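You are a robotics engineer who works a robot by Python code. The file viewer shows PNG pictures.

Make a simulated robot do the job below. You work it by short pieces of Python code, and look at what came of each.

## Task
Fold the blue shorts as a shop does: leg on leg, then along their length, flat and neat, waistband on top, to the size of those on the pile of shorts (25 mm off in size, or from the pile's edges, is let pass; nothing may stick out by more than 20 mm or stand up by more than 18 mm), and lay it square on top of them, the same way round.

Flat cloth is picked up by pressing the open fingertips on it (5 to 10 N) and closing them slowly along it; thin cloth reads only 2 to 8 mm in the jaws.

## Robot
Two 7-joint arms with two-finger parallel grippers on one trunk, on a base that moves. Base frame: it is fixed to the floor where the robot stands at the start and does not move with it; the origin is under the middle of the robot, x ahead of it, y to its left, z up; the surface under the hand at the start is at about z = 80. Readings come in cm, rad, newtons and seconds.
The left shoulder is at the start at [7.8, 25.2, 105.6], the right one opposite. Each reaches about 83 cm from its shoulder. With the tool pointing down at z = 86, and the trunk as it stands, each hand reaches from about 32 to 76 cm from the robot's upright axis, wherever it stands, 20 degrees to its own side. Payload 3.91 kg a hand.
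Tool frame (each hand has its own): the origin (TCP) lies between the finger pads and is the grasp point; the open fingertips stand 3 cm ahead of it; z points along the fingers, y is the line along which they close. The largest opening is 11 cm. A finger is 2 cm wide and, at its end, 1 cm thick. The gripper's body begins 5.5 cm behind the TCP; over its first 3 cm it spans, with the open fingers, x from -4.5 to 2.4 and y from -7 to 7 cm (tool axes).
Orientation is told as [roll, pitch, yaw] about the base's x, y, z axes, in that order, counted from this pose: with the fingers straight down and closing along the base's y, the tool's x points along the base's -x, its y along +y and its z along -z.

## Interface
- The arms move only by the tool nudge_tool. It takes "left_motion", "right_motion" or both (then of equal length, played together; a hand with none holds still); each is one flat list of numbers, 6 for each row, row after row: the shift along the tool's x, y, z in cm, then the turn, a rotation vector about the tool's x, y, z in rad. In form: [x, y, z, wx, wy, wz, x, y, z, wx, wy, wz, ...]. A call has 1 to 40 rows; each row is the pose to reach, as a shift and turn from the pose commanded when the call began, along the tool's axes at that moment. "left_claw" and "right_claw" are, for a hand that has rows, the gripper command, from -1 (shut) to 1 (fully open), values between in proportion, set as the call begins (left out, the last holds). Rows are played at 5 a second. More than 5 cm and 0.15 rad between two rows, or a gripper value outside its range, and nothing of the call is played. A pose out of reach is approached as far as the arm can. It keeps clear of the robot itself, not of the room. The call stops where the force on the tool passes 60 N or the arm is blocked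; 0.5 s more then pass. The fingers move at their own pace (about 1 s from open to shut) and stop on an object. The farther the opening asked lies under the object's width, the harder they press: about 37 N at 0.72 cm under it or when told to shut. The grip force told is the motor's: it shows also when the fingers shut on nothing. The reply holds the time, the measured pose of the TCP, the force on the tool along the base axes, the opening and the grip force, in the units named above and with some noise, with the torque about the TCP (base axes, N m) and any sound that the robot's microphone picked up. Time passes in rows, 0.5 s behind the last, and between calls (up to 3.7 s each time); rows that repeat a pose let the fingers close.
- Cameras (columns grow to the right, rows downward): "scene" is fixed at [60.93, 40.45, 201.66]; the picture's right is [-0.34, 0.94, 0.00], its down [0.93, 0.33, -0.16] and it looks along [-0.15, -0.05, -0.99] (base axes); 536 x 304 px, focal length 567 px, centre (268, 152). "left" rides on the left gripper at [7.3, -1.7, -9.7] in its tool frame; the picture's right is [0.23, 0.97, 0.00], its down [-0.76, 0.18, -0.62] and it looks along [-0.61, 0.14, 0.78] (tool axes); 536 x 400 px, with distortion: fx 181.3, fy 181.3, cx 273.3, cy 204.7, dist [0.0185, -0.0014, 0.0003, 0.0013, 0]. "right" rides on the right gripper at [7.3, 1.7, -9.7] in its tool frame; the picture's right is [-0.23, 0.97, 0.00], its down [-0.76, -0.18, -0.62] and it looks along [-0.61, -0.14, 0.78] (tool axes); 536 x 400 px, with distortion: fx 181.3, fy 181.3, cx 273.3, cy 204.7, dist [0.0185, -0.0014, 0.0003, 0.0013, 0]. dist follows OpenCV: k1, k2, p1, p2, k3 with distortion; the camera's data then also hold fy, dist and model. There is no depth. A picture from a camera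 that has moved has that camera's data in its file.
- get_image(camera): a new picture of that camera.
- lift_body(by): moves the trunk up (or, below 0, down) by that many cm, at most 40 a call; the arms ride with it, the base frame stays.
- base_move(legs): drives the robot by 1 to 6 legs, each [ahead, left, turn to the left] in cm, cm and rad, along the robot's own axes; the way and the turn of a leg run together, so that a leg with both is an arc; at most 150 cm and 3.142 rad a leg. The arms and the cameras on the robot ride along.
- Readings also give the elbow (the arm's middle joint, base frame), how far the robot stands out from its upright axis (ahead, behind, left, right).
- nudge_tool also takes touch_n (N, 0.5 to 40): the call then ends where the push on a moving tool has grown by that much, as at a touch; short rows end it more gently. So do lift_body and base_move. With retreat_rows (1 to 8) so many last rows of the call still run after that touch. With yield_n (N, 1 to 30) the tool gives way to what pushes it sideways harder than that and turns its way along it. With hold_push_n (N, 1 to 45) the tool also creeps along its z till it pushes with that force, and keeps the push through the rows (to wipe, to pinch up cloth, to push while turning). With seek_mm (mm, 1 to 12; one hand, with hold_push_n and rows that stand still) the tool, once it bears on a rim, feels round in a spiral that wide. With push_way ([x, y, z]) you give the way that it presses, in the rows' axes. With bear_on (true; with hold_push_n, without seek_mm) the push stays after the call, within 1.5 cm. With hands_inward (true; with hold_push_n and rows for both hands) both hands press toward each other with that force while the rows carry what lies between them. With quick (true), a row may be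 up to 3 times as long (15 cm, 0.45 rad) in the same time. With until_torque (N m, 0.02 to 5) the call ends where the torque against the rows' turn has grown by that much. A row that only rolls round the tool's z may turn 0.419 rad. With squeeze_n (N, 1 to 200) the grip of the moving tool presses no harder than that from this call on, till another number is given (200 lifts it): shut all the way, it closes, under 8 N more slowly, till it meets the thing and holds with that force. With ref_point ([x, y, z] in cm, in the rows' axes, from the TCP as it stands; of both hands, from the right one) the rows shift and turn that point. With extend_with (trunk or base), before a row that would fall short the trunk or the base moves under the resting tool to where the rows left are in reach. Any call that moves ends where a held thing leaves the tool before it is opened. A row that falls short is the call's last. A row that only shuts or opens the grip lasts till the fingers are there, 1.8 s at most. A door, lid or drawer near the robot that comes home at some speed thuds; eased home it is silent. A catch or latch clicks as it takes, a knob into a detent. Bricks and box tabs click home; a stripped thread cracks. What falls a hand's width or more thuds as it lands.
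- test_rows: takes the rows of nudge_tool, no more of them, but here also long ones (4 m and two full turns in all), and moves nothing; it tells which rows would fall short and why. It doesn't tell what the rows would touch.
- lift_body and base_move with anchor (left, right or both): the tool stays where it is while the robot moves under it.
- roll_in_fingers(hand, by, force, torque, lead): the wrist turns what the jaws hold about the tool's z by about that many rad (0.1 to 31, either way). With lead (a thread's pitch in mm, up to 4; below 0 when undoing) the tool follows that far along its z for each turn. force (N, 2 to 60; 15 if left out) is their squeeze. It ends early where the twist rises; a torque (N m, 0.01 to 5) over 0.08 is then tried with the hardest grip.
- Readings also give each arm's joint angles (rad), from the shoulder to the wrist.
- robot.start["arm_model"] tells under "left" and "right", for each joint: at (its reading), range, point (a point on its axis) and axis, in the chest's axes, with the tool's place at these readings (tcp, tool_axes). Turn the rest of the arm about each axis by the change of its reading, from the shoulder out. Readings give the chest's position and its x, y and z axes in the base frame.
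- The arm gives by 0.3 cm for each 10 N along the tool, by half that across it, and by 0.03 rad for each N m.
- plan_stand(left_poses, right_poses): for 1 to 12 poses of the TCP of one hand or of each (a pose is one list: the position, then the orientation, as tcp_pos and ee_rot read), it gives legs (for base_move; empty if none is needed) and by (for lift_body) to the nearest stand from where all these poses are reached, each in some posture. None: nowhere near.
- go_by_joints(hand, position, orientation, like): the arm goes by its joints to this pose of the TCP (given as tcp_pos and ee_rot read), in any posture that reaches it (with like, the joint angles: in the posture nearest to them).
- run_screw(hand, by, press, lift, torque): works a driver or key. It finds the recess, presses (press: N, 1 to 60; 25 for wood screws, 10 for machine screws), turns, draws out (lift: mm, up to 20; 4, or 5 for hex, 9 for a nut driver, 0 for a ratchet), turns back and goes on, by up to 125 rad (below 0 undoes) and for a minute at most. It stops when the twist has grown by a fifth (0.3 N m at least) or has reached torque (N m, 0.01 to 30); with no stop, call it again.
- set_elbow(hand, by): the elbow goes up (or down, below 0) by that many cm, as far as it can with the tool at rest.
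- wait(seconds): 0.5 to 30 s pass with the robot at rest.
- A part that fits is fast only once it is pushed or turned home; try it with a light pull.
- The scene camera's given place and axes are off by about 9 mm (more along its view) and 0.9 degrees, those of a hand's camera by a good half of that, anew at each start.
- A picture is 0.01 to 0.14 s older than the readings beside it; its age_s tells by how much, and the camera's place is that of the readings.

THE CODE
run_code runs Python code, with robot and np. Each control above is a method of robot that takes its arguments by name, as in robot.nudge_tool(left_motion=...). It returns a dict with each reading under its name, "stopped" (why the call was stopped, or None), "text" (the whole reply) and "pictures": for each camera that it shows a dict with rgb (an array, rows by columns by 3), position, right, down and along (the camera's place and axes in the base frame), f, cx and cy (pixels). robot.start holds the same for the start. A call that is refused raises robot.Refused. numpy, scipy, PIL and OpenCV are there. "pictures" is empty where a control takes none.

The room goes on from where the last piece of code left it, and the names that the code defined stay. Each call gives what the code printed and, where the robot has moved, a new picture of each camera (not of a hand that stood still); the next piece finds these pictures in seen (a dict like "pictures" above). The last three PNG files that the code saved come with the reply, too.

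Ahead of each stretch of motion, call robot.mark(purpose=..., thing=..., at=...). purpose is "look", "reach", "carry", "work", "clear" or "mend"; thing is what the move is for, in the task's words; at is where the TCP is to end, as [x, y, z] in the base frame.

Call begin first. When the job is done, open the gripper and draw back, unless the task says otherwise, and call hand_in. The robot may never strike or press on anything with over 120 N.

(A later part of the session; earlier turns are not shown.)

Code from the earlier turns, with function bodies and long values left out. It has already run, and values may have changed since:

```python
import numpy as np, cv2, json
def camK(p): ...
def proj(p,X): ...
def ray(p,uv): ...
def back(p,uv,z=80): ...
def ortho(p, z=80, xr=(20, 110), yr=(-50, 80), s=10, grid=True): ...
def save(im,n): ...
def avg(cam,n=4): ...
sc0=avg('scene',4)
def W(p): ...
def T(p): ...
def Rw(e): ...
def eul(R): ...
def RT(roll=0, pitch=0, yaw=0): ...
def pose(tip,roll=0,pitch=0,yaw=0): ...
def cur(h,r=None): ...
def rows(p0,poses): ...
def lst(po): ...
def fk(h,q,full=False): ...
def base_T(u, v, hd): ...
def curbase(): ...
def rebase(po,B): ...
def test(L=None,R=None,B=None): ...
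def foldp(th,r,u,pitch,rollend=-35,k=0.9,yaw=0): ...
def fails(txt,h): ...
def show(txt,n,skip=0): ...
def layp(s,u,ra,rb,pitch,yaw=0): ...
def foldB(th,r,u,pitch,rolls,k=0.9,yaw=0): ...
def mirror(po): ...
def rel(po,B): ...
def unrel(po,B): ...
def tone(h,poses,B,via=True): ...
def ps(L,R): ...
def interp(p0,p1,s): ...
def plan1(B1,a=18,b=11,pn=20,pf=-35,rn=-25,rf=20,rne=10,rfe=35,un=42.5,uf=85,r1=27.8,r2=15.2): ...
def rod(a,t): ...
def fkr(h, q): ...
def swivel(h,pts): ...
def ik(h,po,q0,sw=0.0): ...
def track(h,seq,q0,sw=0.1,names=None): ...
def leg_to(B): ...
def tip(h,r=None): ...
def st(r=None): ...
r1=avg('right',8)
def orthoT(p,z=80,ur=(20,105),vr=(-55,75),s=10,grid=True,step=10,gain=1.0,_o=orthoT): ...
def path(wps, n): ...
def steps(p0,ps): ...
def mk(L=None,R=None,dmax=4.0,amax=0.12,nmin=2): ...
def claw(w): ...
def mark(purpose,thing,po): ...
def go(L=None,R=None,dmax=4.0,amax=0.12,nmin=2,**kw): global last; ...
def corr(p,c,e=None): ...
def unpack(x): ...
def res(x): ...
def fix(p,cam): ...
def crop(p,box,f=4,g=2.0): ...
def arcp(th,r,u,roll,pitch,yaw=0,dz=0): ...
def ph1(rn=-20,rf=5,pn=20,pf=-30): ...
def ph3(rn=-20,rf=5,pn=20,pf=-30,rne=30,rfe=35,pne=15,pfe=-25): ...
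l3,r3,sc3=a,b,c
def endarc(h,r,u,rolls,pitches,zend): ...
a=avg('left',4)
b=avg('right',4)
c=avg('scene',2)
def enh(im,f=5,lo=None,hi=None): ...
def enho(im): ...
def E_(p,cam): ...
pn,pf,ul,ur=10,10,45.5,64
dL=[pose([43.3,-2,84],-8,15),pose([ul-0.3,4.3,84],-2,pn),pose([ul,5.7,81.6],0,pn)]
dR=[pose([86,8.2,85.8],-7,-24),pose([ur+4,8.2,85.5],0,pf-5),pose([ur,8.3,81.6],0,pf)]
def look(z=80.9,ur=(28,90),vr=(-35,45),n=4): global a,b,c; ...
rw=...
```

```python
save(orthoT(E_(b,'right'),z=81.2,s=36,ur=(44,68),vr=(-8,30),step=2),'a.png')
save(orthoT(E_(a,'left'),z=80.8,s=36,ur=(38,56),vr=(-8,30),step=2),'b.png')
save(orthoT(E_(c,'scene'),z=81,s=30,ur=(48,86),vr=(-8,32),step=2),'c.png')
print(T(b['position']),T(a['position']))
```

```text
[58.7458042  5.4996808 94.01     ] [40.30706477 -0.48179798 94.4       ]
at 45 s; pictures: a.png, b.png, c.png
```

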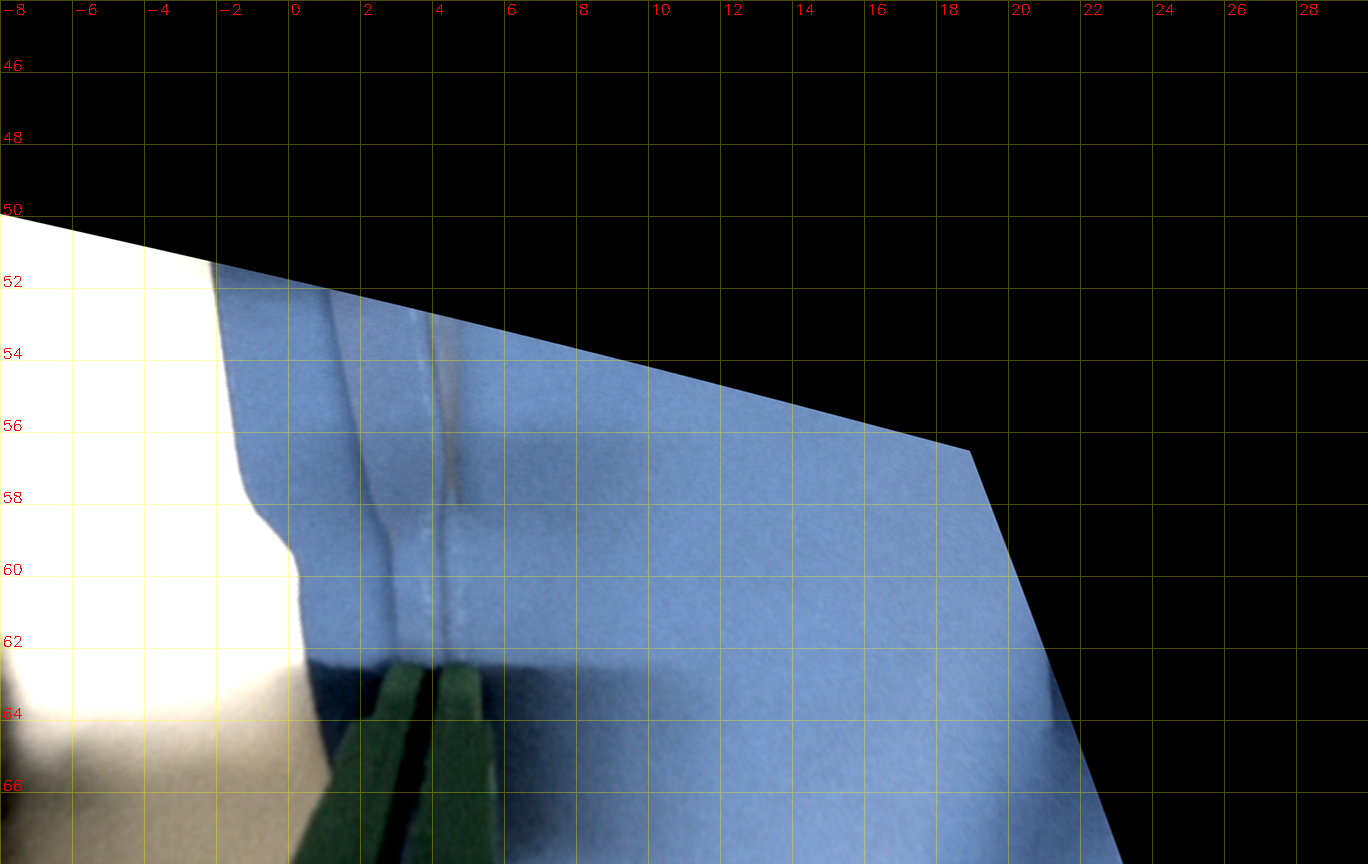

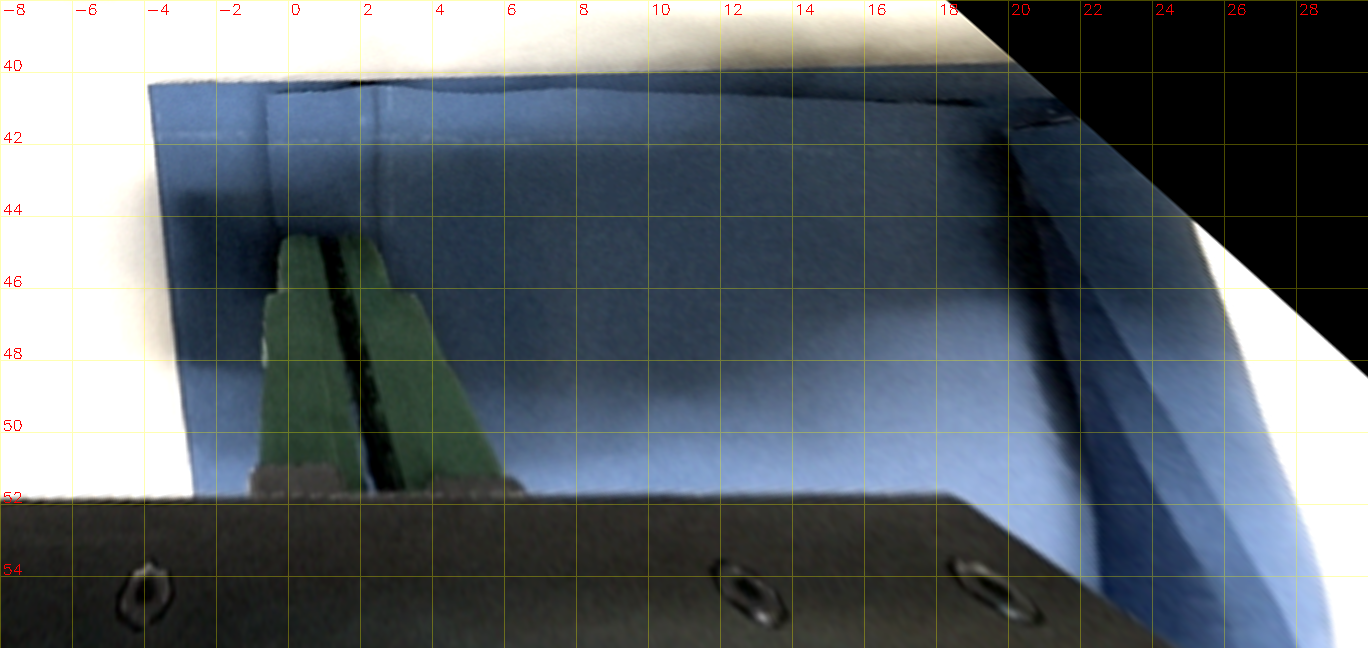

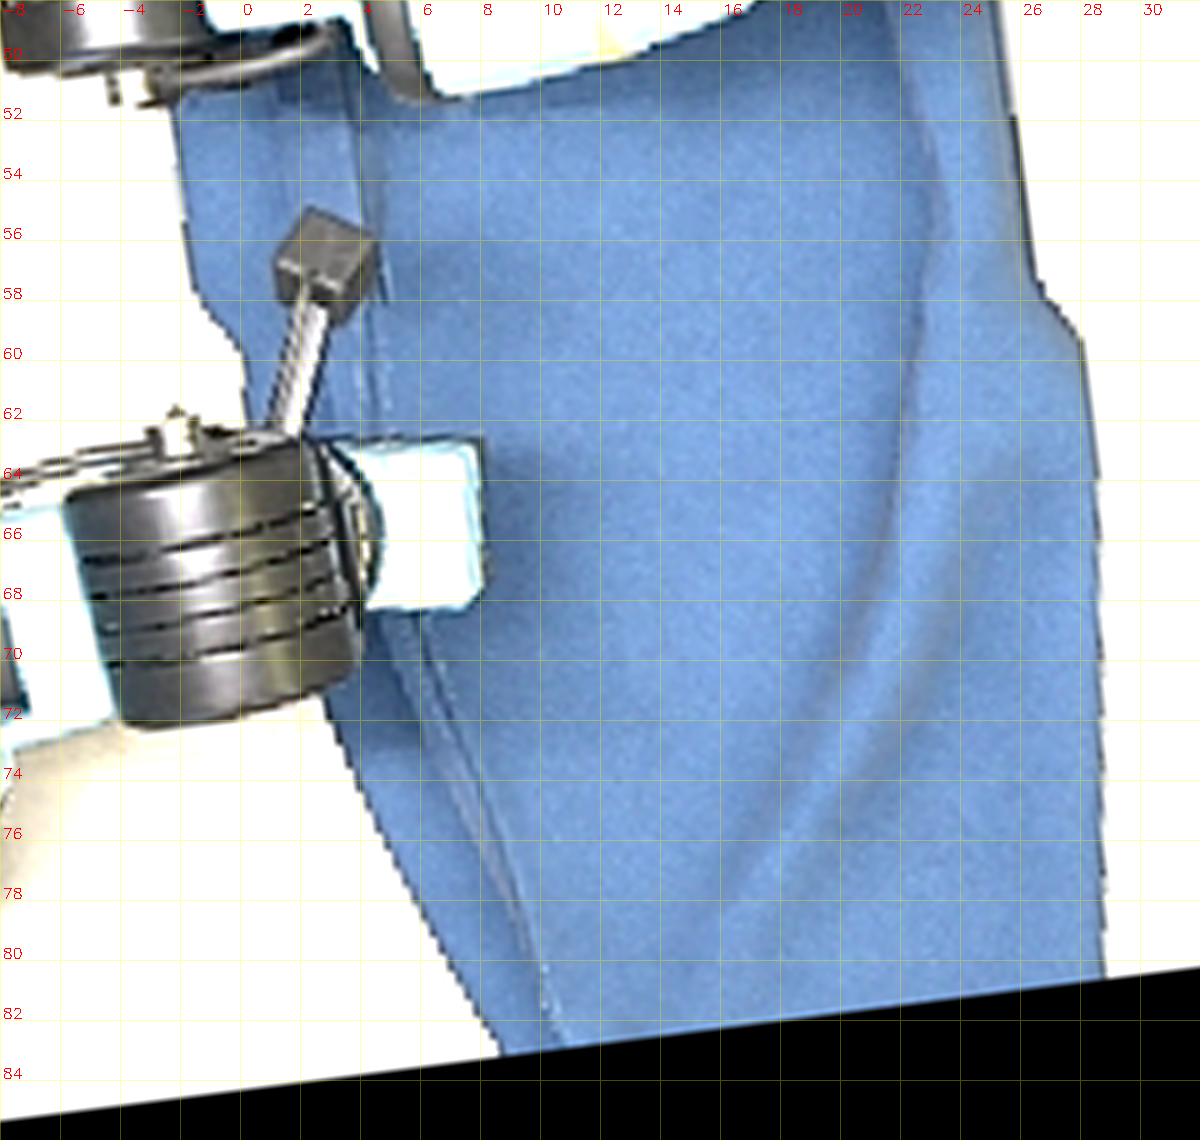

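```python
pL=[pose([45.5,2.5,83.5],0,10),pose([48,15,86.5],0,6),pose([57,25.5,86],0,2),pose([60.4,26.9,83.5],0,0),pose([60.4,26.9,81.0],0,0)]
pR=[pose([63.7,3.8,82.5],0,10),pose([63,4,83.5],0,10),pose([56,6,83.5],0,10),pose([51.7,7.4,82.3],0,10),pose([51.5,7.4,80.8],0,10)]
m=mk(pL,pR,3.5,0.1);print(robot.test_rows(**m)['text'])
print(test([pL[-1],pL[-1]],[pR[-1],pose([51.5,0.5,80.3],0,10)]))
mark('mend','blue shorts: hold down and smooth the upper leg',pL[-1])
go(L=pL,R=pR,dmax=3.5,amax=0.1)
last=robot.nudge_tool(left_motion=[0,0,0.3,0,0,0]*4,hold_push_n=8,bear_on=True);st()
look()
```

```text
every row is in reach
left hand would fall short: row 1 (row 1: the arm would meet the other arm; short by 24.1 cm and 0.14 rad; another posture of the arm reaches the last pose; with extend_with the robot looks for a place from which the rows are in reach)
right hand would fall short: row 1 (row 1: the arm would meet the other arm; short by 10.6 cm and 0.0 rad; the last pose is in reach with the trunk moved by 15.0 cm; with extend_with the robot looks for a place from which the rows are in reach)
t 48.0 stopped None base [17.8 -6.2] 31.8 chest [23.22, 2.03, 106.66]
  left tip [60.41 26.86 81.06] z-axis [-0.  0. -1.] F [ 0.3 -0.4  3.1] gap 0.35 grip 0.2 elbow [ 34.  43. 104.] q [2.082, 0.339, -1.567, 1.559, 1.515, -1.557, 0.663]
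  right tip [51.52  7.26 80.62] z-axis [-0.17 -0.   -0.99] F [-0.  -0.1  0. ] gap 0.39 grip 0.0 elbow [ 71. -19. 104.] q [2.114, 0.515, -1.651, 2.159, -1.499, 1.407, -0.96]
t 49.1 stopped None base [17.8 -6.2] 31.8 chest [23.24, 2.04, 106.66]
  left tip [60.39 26.8  80.33] z-axis [ 0.  0. -1.] F [ 1.4 -1.   4.2] gap 0.35 grip 0.1 elbow [ 34.  43. 103.] q [2.07, 0.339, -1.573, 1.559, 1.506, -1.546, 0.667]
  right tip [51.55  7.27 80.62] z-axis [-0.17 -0.   -0.99] F [-0.1  0.   0. ] gap 0.39 grip 0.1 elbow [ 71. -19. 104.] q [2.114, 0.515, -1.651, 2.159, -1.499, 1.408, -0.96]
at 49 s; pictures: scene, right, left, a.png, b.png, c.png
```

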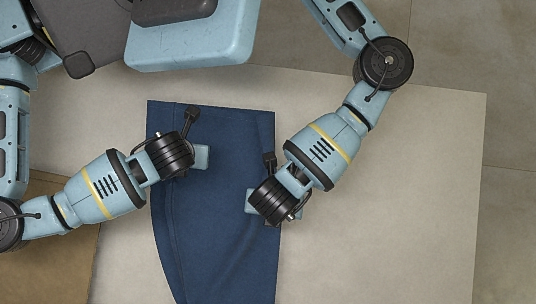

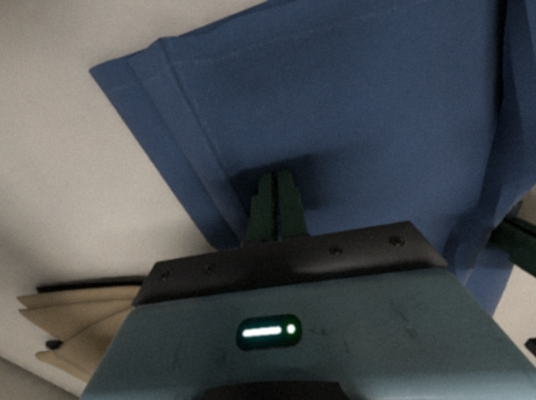

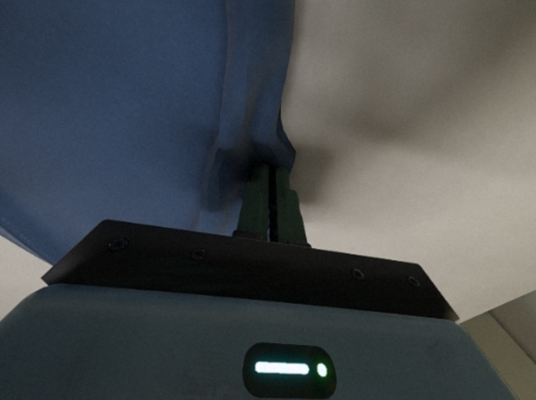

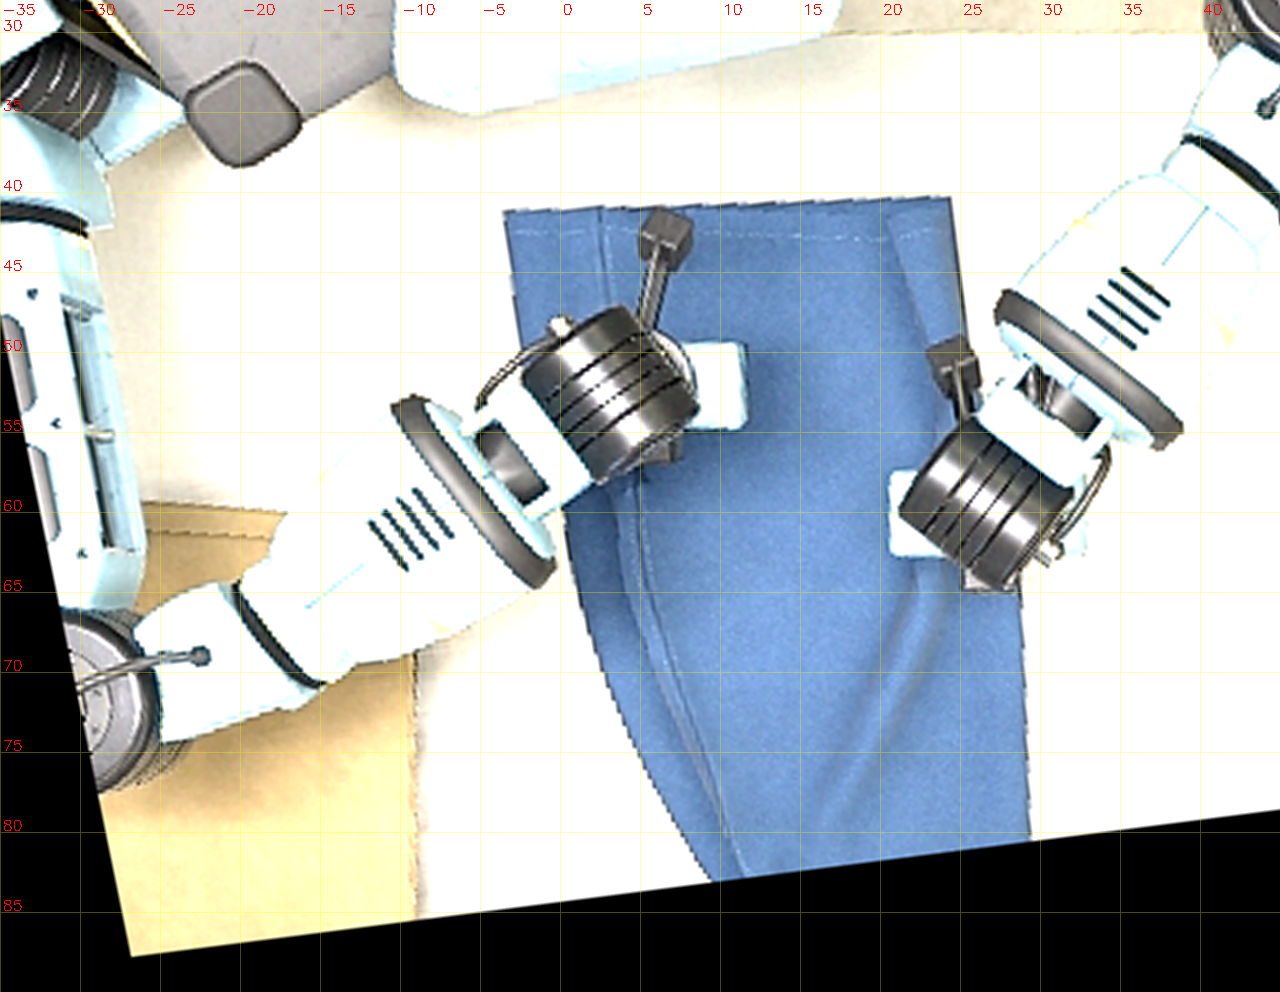

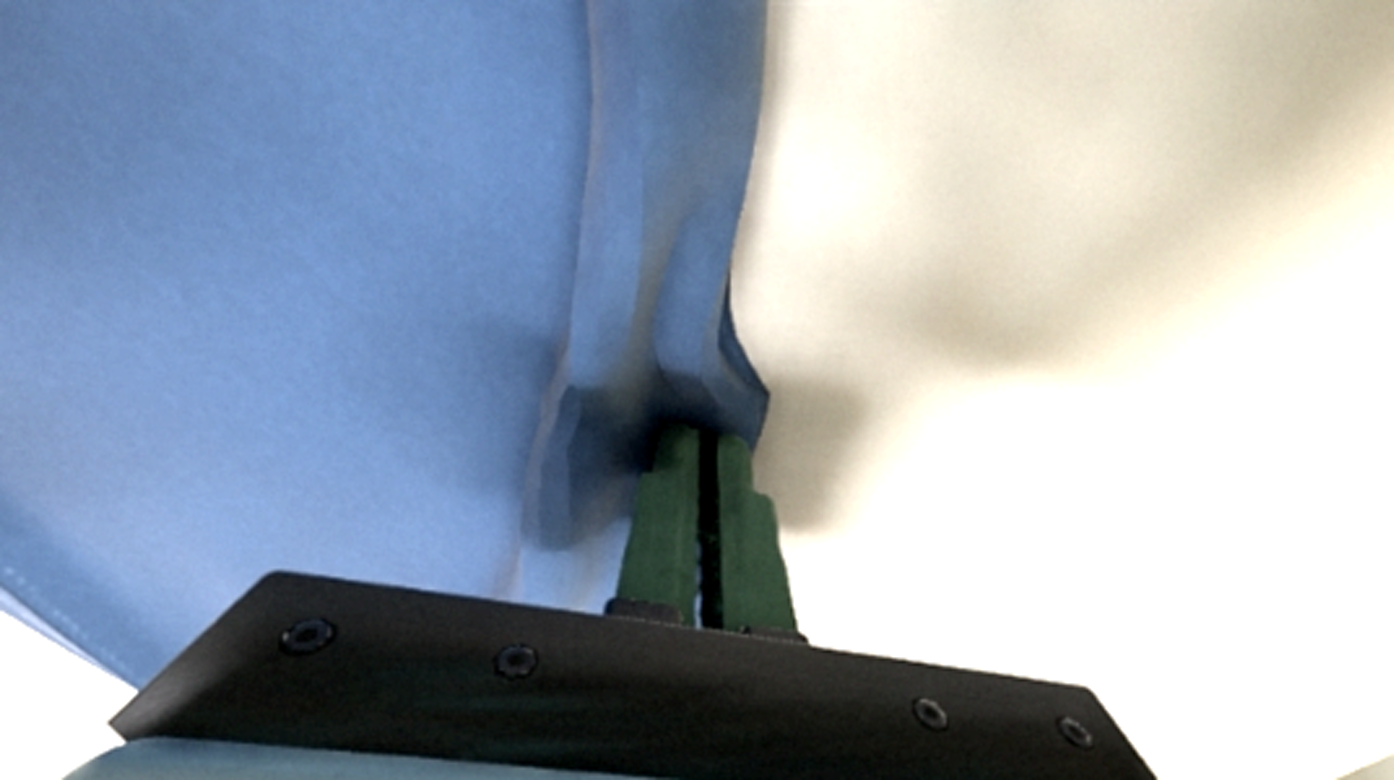

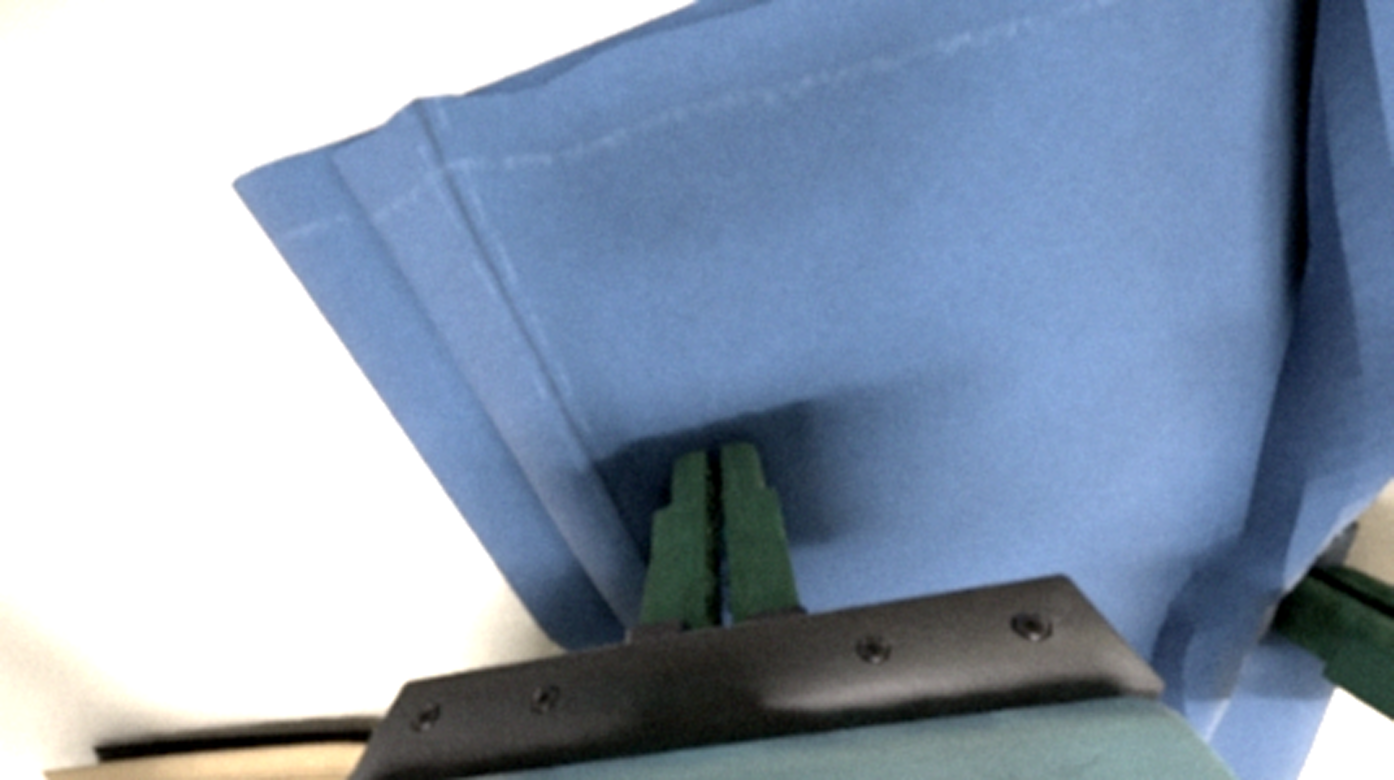

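```python
mark('mend','blue shorts: smooth the upper leg',pose([51.5,3.8,80.3],0,10))
rw=[]
for s in (0,0,0,0.1,0.25,0.45,0.65,0.85,1.0): rw+=[0,-3.5*s,0.28,0,0,0]
last=robot.nudge_tool(right_motion=rw,hold_push_n=1.8);st()
look()
```

```text
t 51.4 stopped None base [17.8 -6.2] 31.8 chest [23.2, 2.01, 106.66]
  left tip [60.42 26.8  80.28] z-axis [-0. -0. -1.] F [ 0.1 -1.6  8.1] gap 0.35 grip 0.2 elbow [ 34.  43. 103.] q [2.068, 0.339, -1.571, 1.555, 1.504, -1.545, 0.663]
  right tip [51.46  3.74 80.39] z-axis [-0.17 -0.   -0.98] F [0.1 1.2 1.3] gap 0.39 grip 0.2 elbow [ 71. -23. 104.] q [2.103, 0.616, -1.656, 2.269, -1.52, 1.407, -0.949]
at 51 s; pictures: scene, right, a.png, b.png, c.png
```

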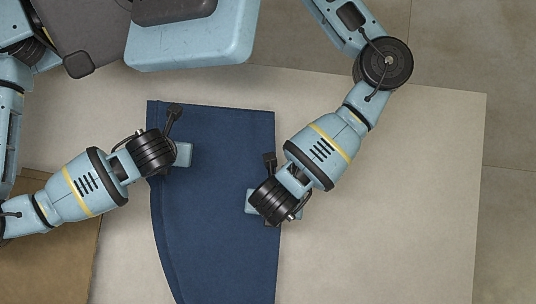

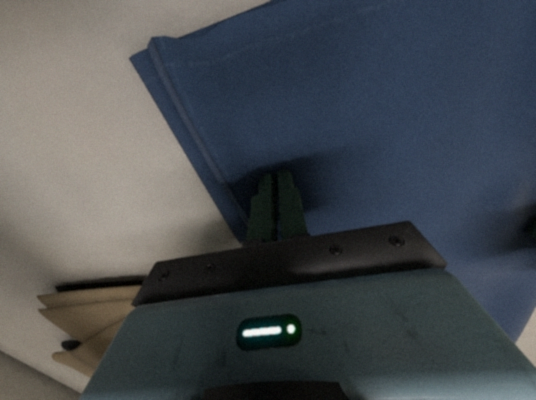

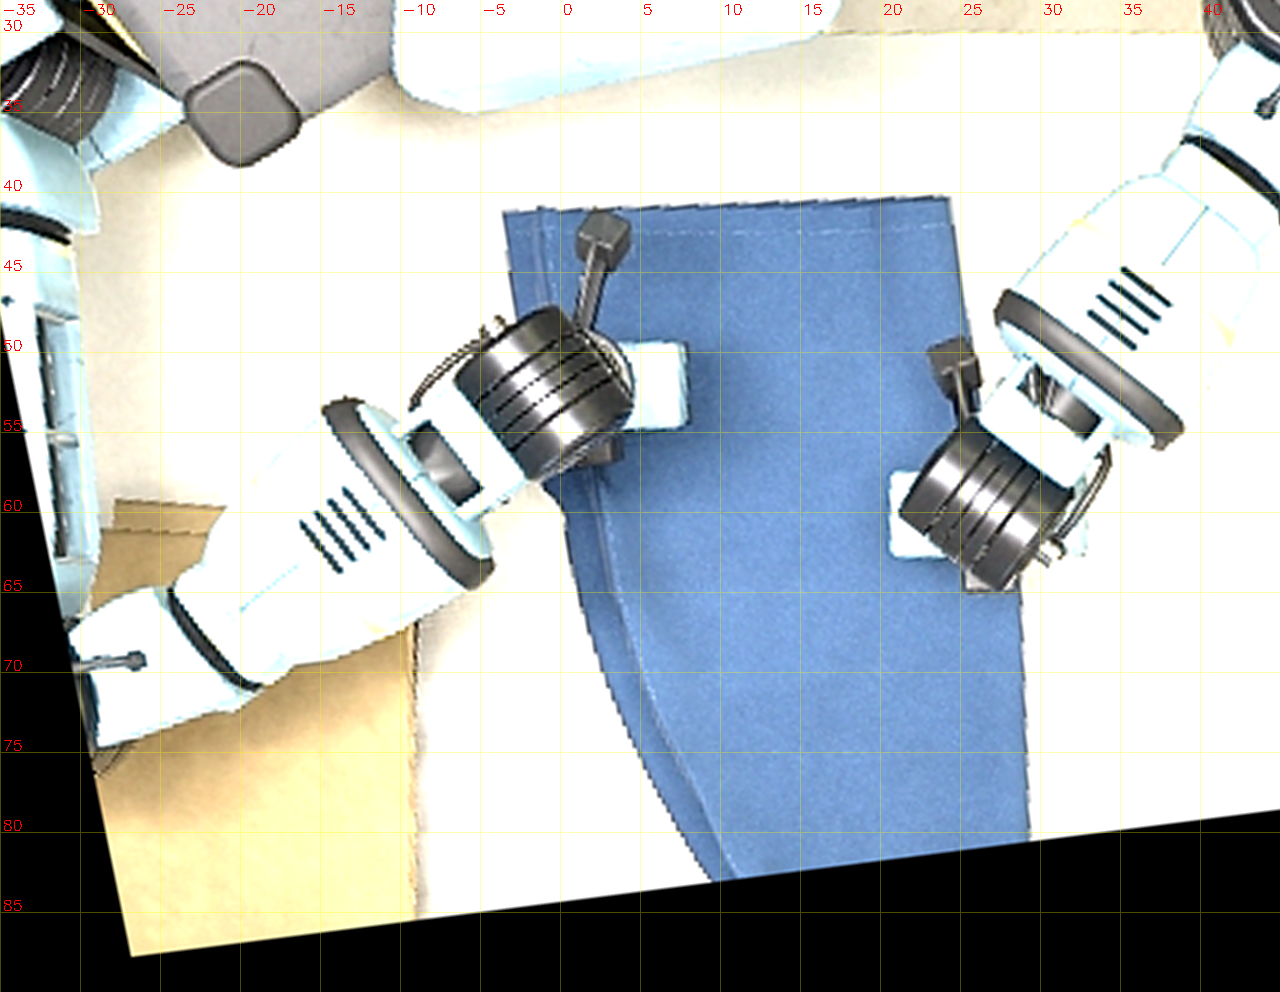

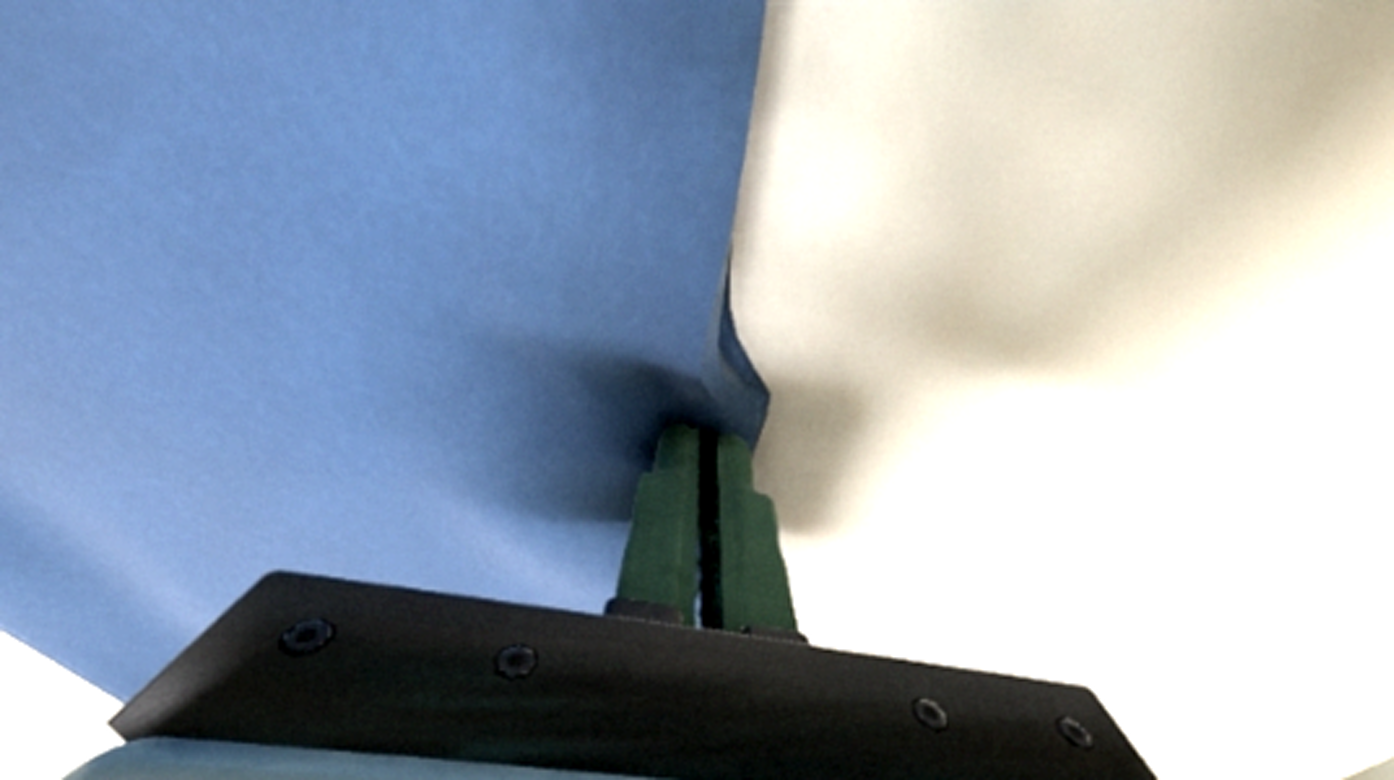

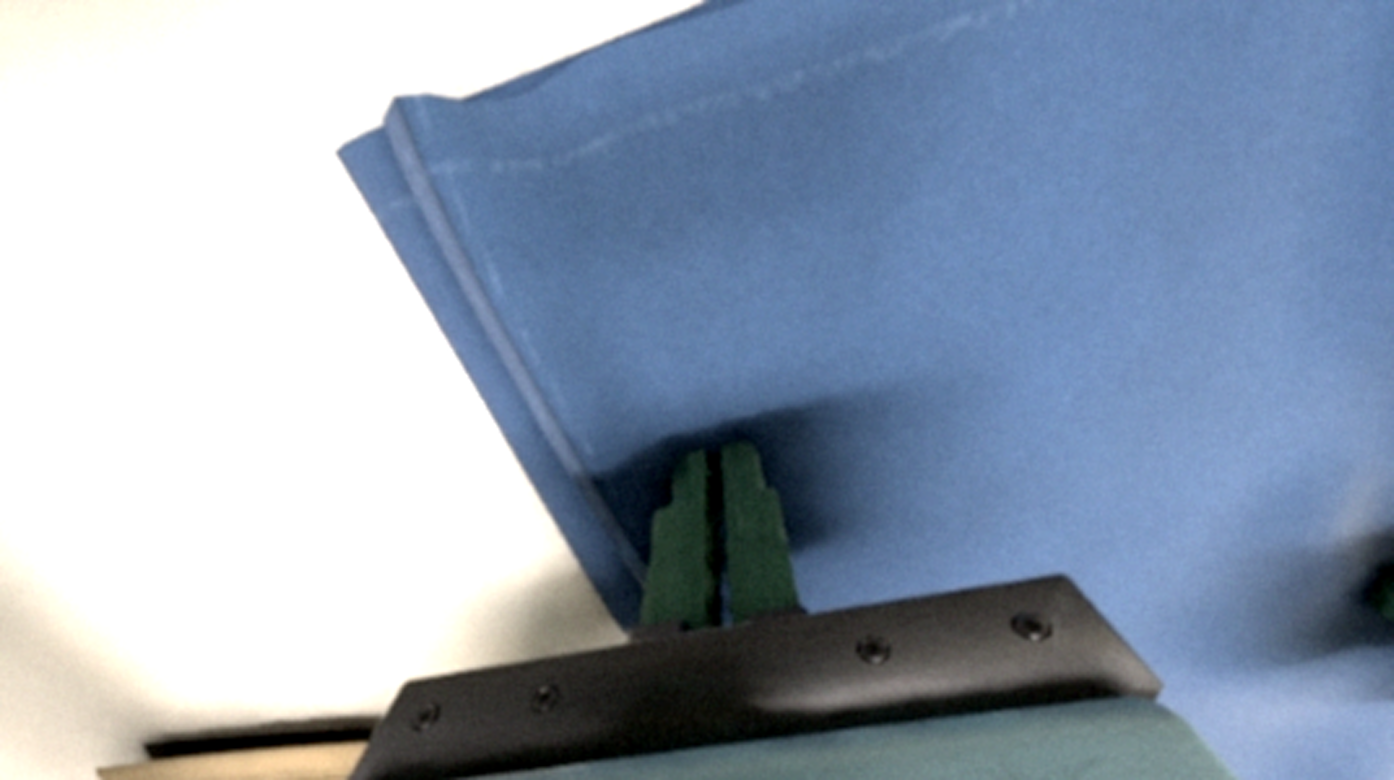

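```python
mark('mend','blue shorts: smooth the upper leg',pose([51.5,1.7,80.3],0,10))
rw=[]
for s in (0.2,0.45,0.75,1.0): rw+=[0,-2.0*s,0,0,0,0]
last=robot.nudge_tool(right_motion=rw,hold_push_n=1.8);st()
look()
```

```text
t 52.7 stopped None base [17.8 -6.2] 31.8 chest [23.2, 2.02, 106.66]
  left tip [60.42 26.8  80.28] z-axis [-0. -0. -1.] F [ 0.1 -2.1  8.1] gap 0.35 grip 0.2 elbow [ 34.  43. 103.] q [2.068, 0.339, -1.571, 1.555, 1.504, -1.545, 0.663]
  right tip [51.47  1.82 80.35] z-axis [-0.17 -0.   -0.98] F [0.2 2.3 2.5] gap 0.39 grip 0.1 elbow [ 71. -24. 104.] q [2.1, 0.675, -1.66, 2.325, -1.529, 1.408, -0.951]
at 53 s; pictures: scene, right, a.png, b.png, c.png
```

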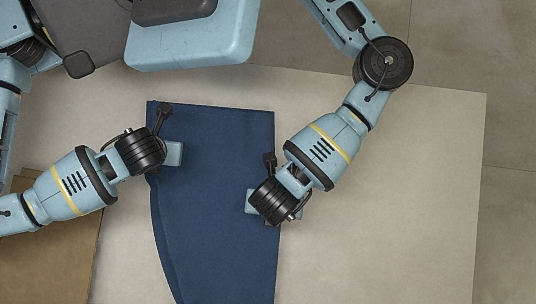

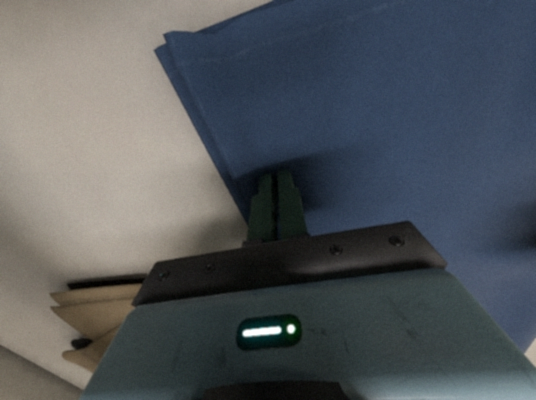

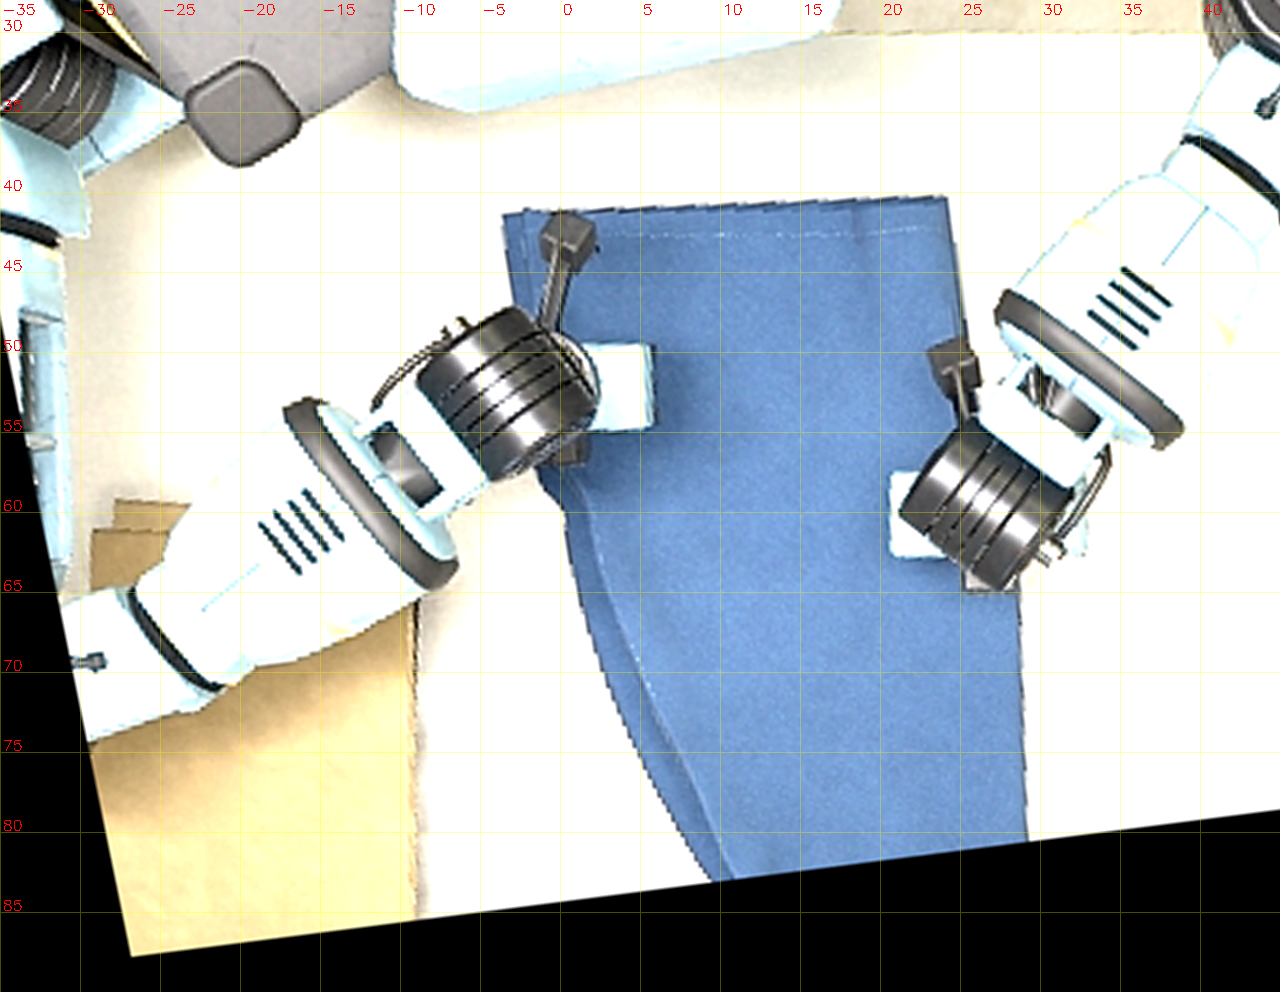

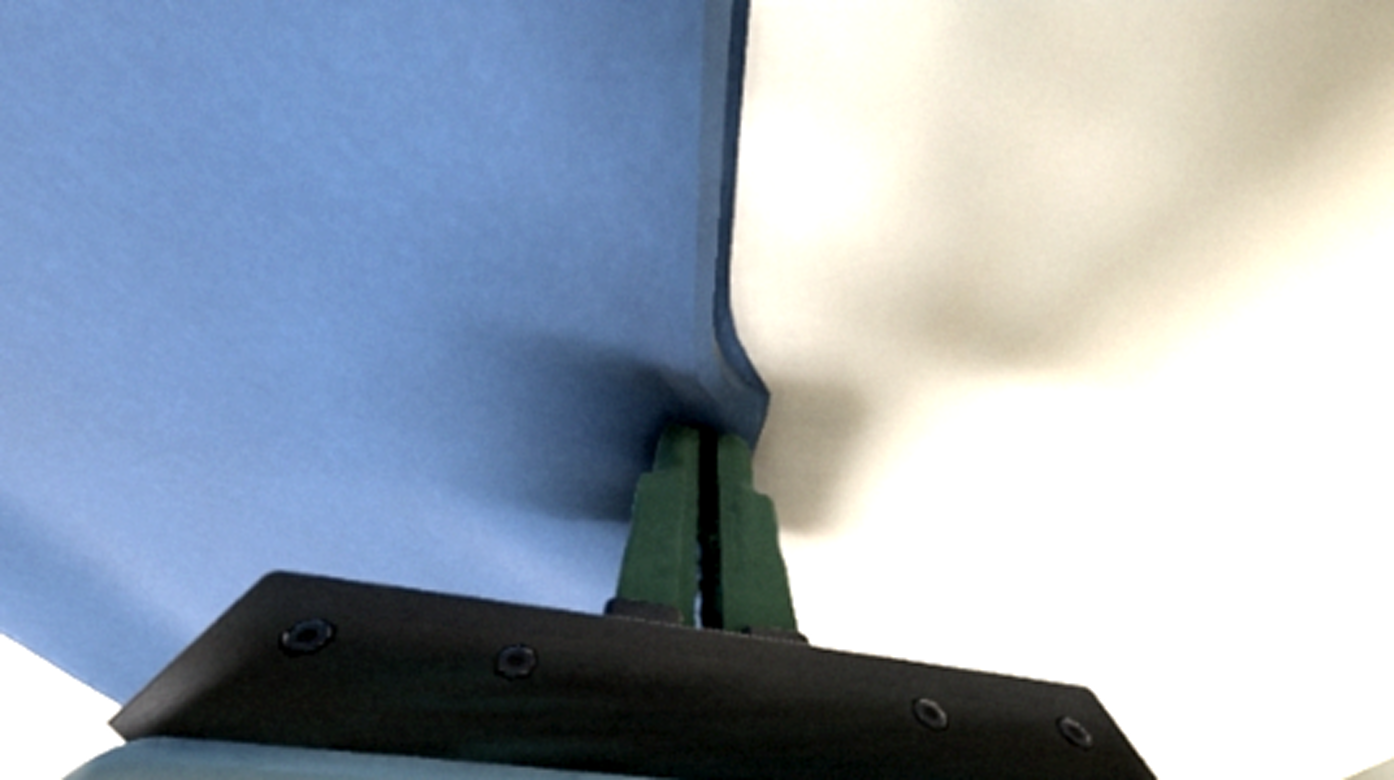

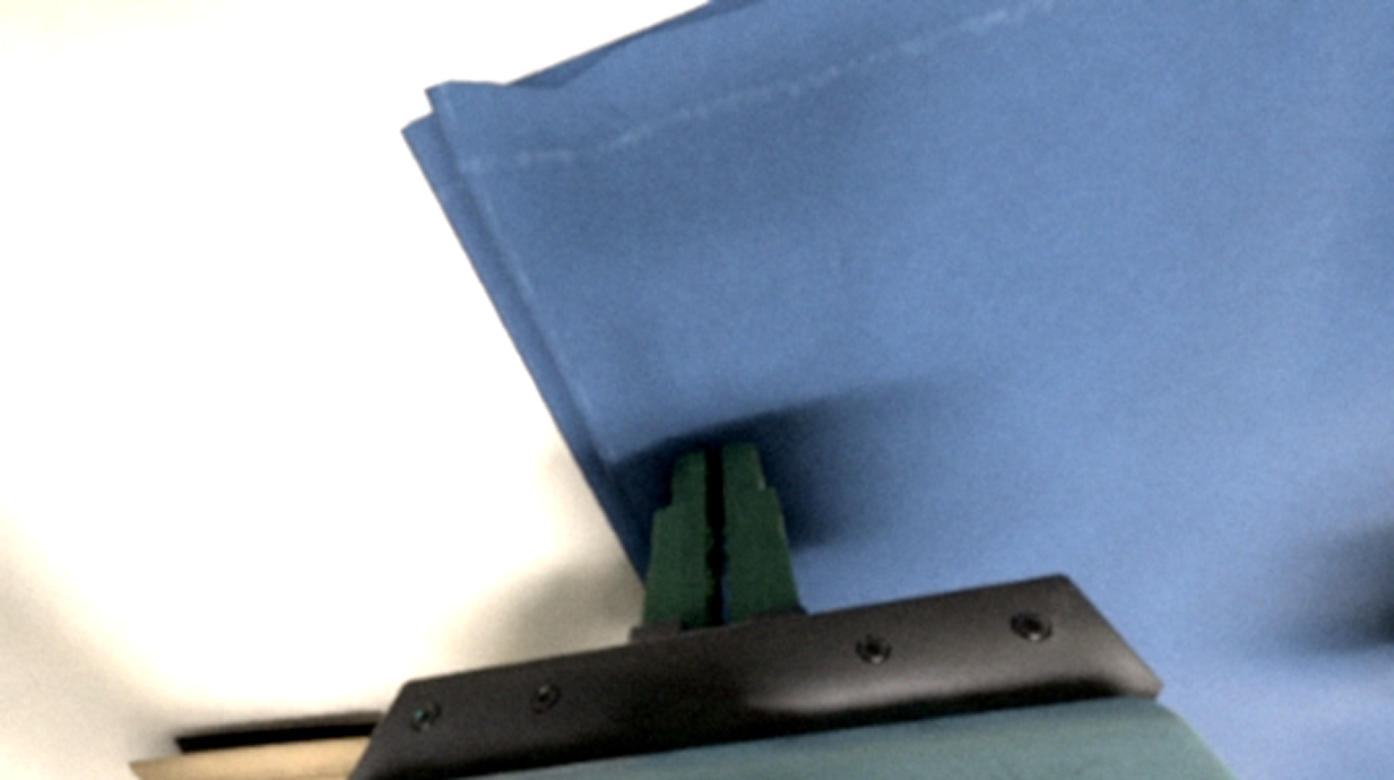

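```python
L3f=fix(l3,'left');SCf=fix(sc0,'scene');R1f=fix(r1,'right')
def tri(obs_):
    A=np.zeros((3,3));bb=np.zeros(3)
    for p,uv in obs_:
        c_,D=ray(p,uv);Mx=np.eye(3)-np.outer(D[0],D[0]);A+=Mx;bb+=Mx@c_
    X=np.linalg.solve(A,bb);return T(X).round(2),[round(float(np.linalg.norm(proj(p,X)[0]-np.ravel(uv))),1) for p,uv in obs_]
o2=lambda p,u,v,z=80.2:(p,proj(p,W([u,v,z]))[0])
S3=fix(sc3,'scene')
print('hem1',tri([o2(SCf,59.2,-28.15),o2(L3f,60.5,-30.9)]))
print('hem2',tri([o2(SCf,61.05,-29.5),o2(L3f,62.85,-32.75)]))
print('FO',tri([o2(SCf,62.3,-9.8),o2(L3f,64.1,-11.5)]))
save(orthoT(L3f,z=82.3,s=28,ur=(55,95),vr=(-44,0),gain=1.4,step=2),'a.png')
save(orthoT(SCf,z=82.3,s=28,ur=(55,95),vr=(-44,0),gain=1.3,step=2),'b.png')
save(orthoT(R1f,z=82.3,s=28,ur=(55,95),vr=(-44,0),gain=1.3,step=2),'c.png')
```

```text
hem1 (array([ 59.19, -27.25,  82.51]), [1.1, 1.6])
hem2 (array([ 61.05, -28.37,  82.92]), [0.9, 1.3])
FO (array([62.33, -9.18, 82.67]), [0.7, 0.9])
at 53 s; pictures: a.png, b.png, c.png
```

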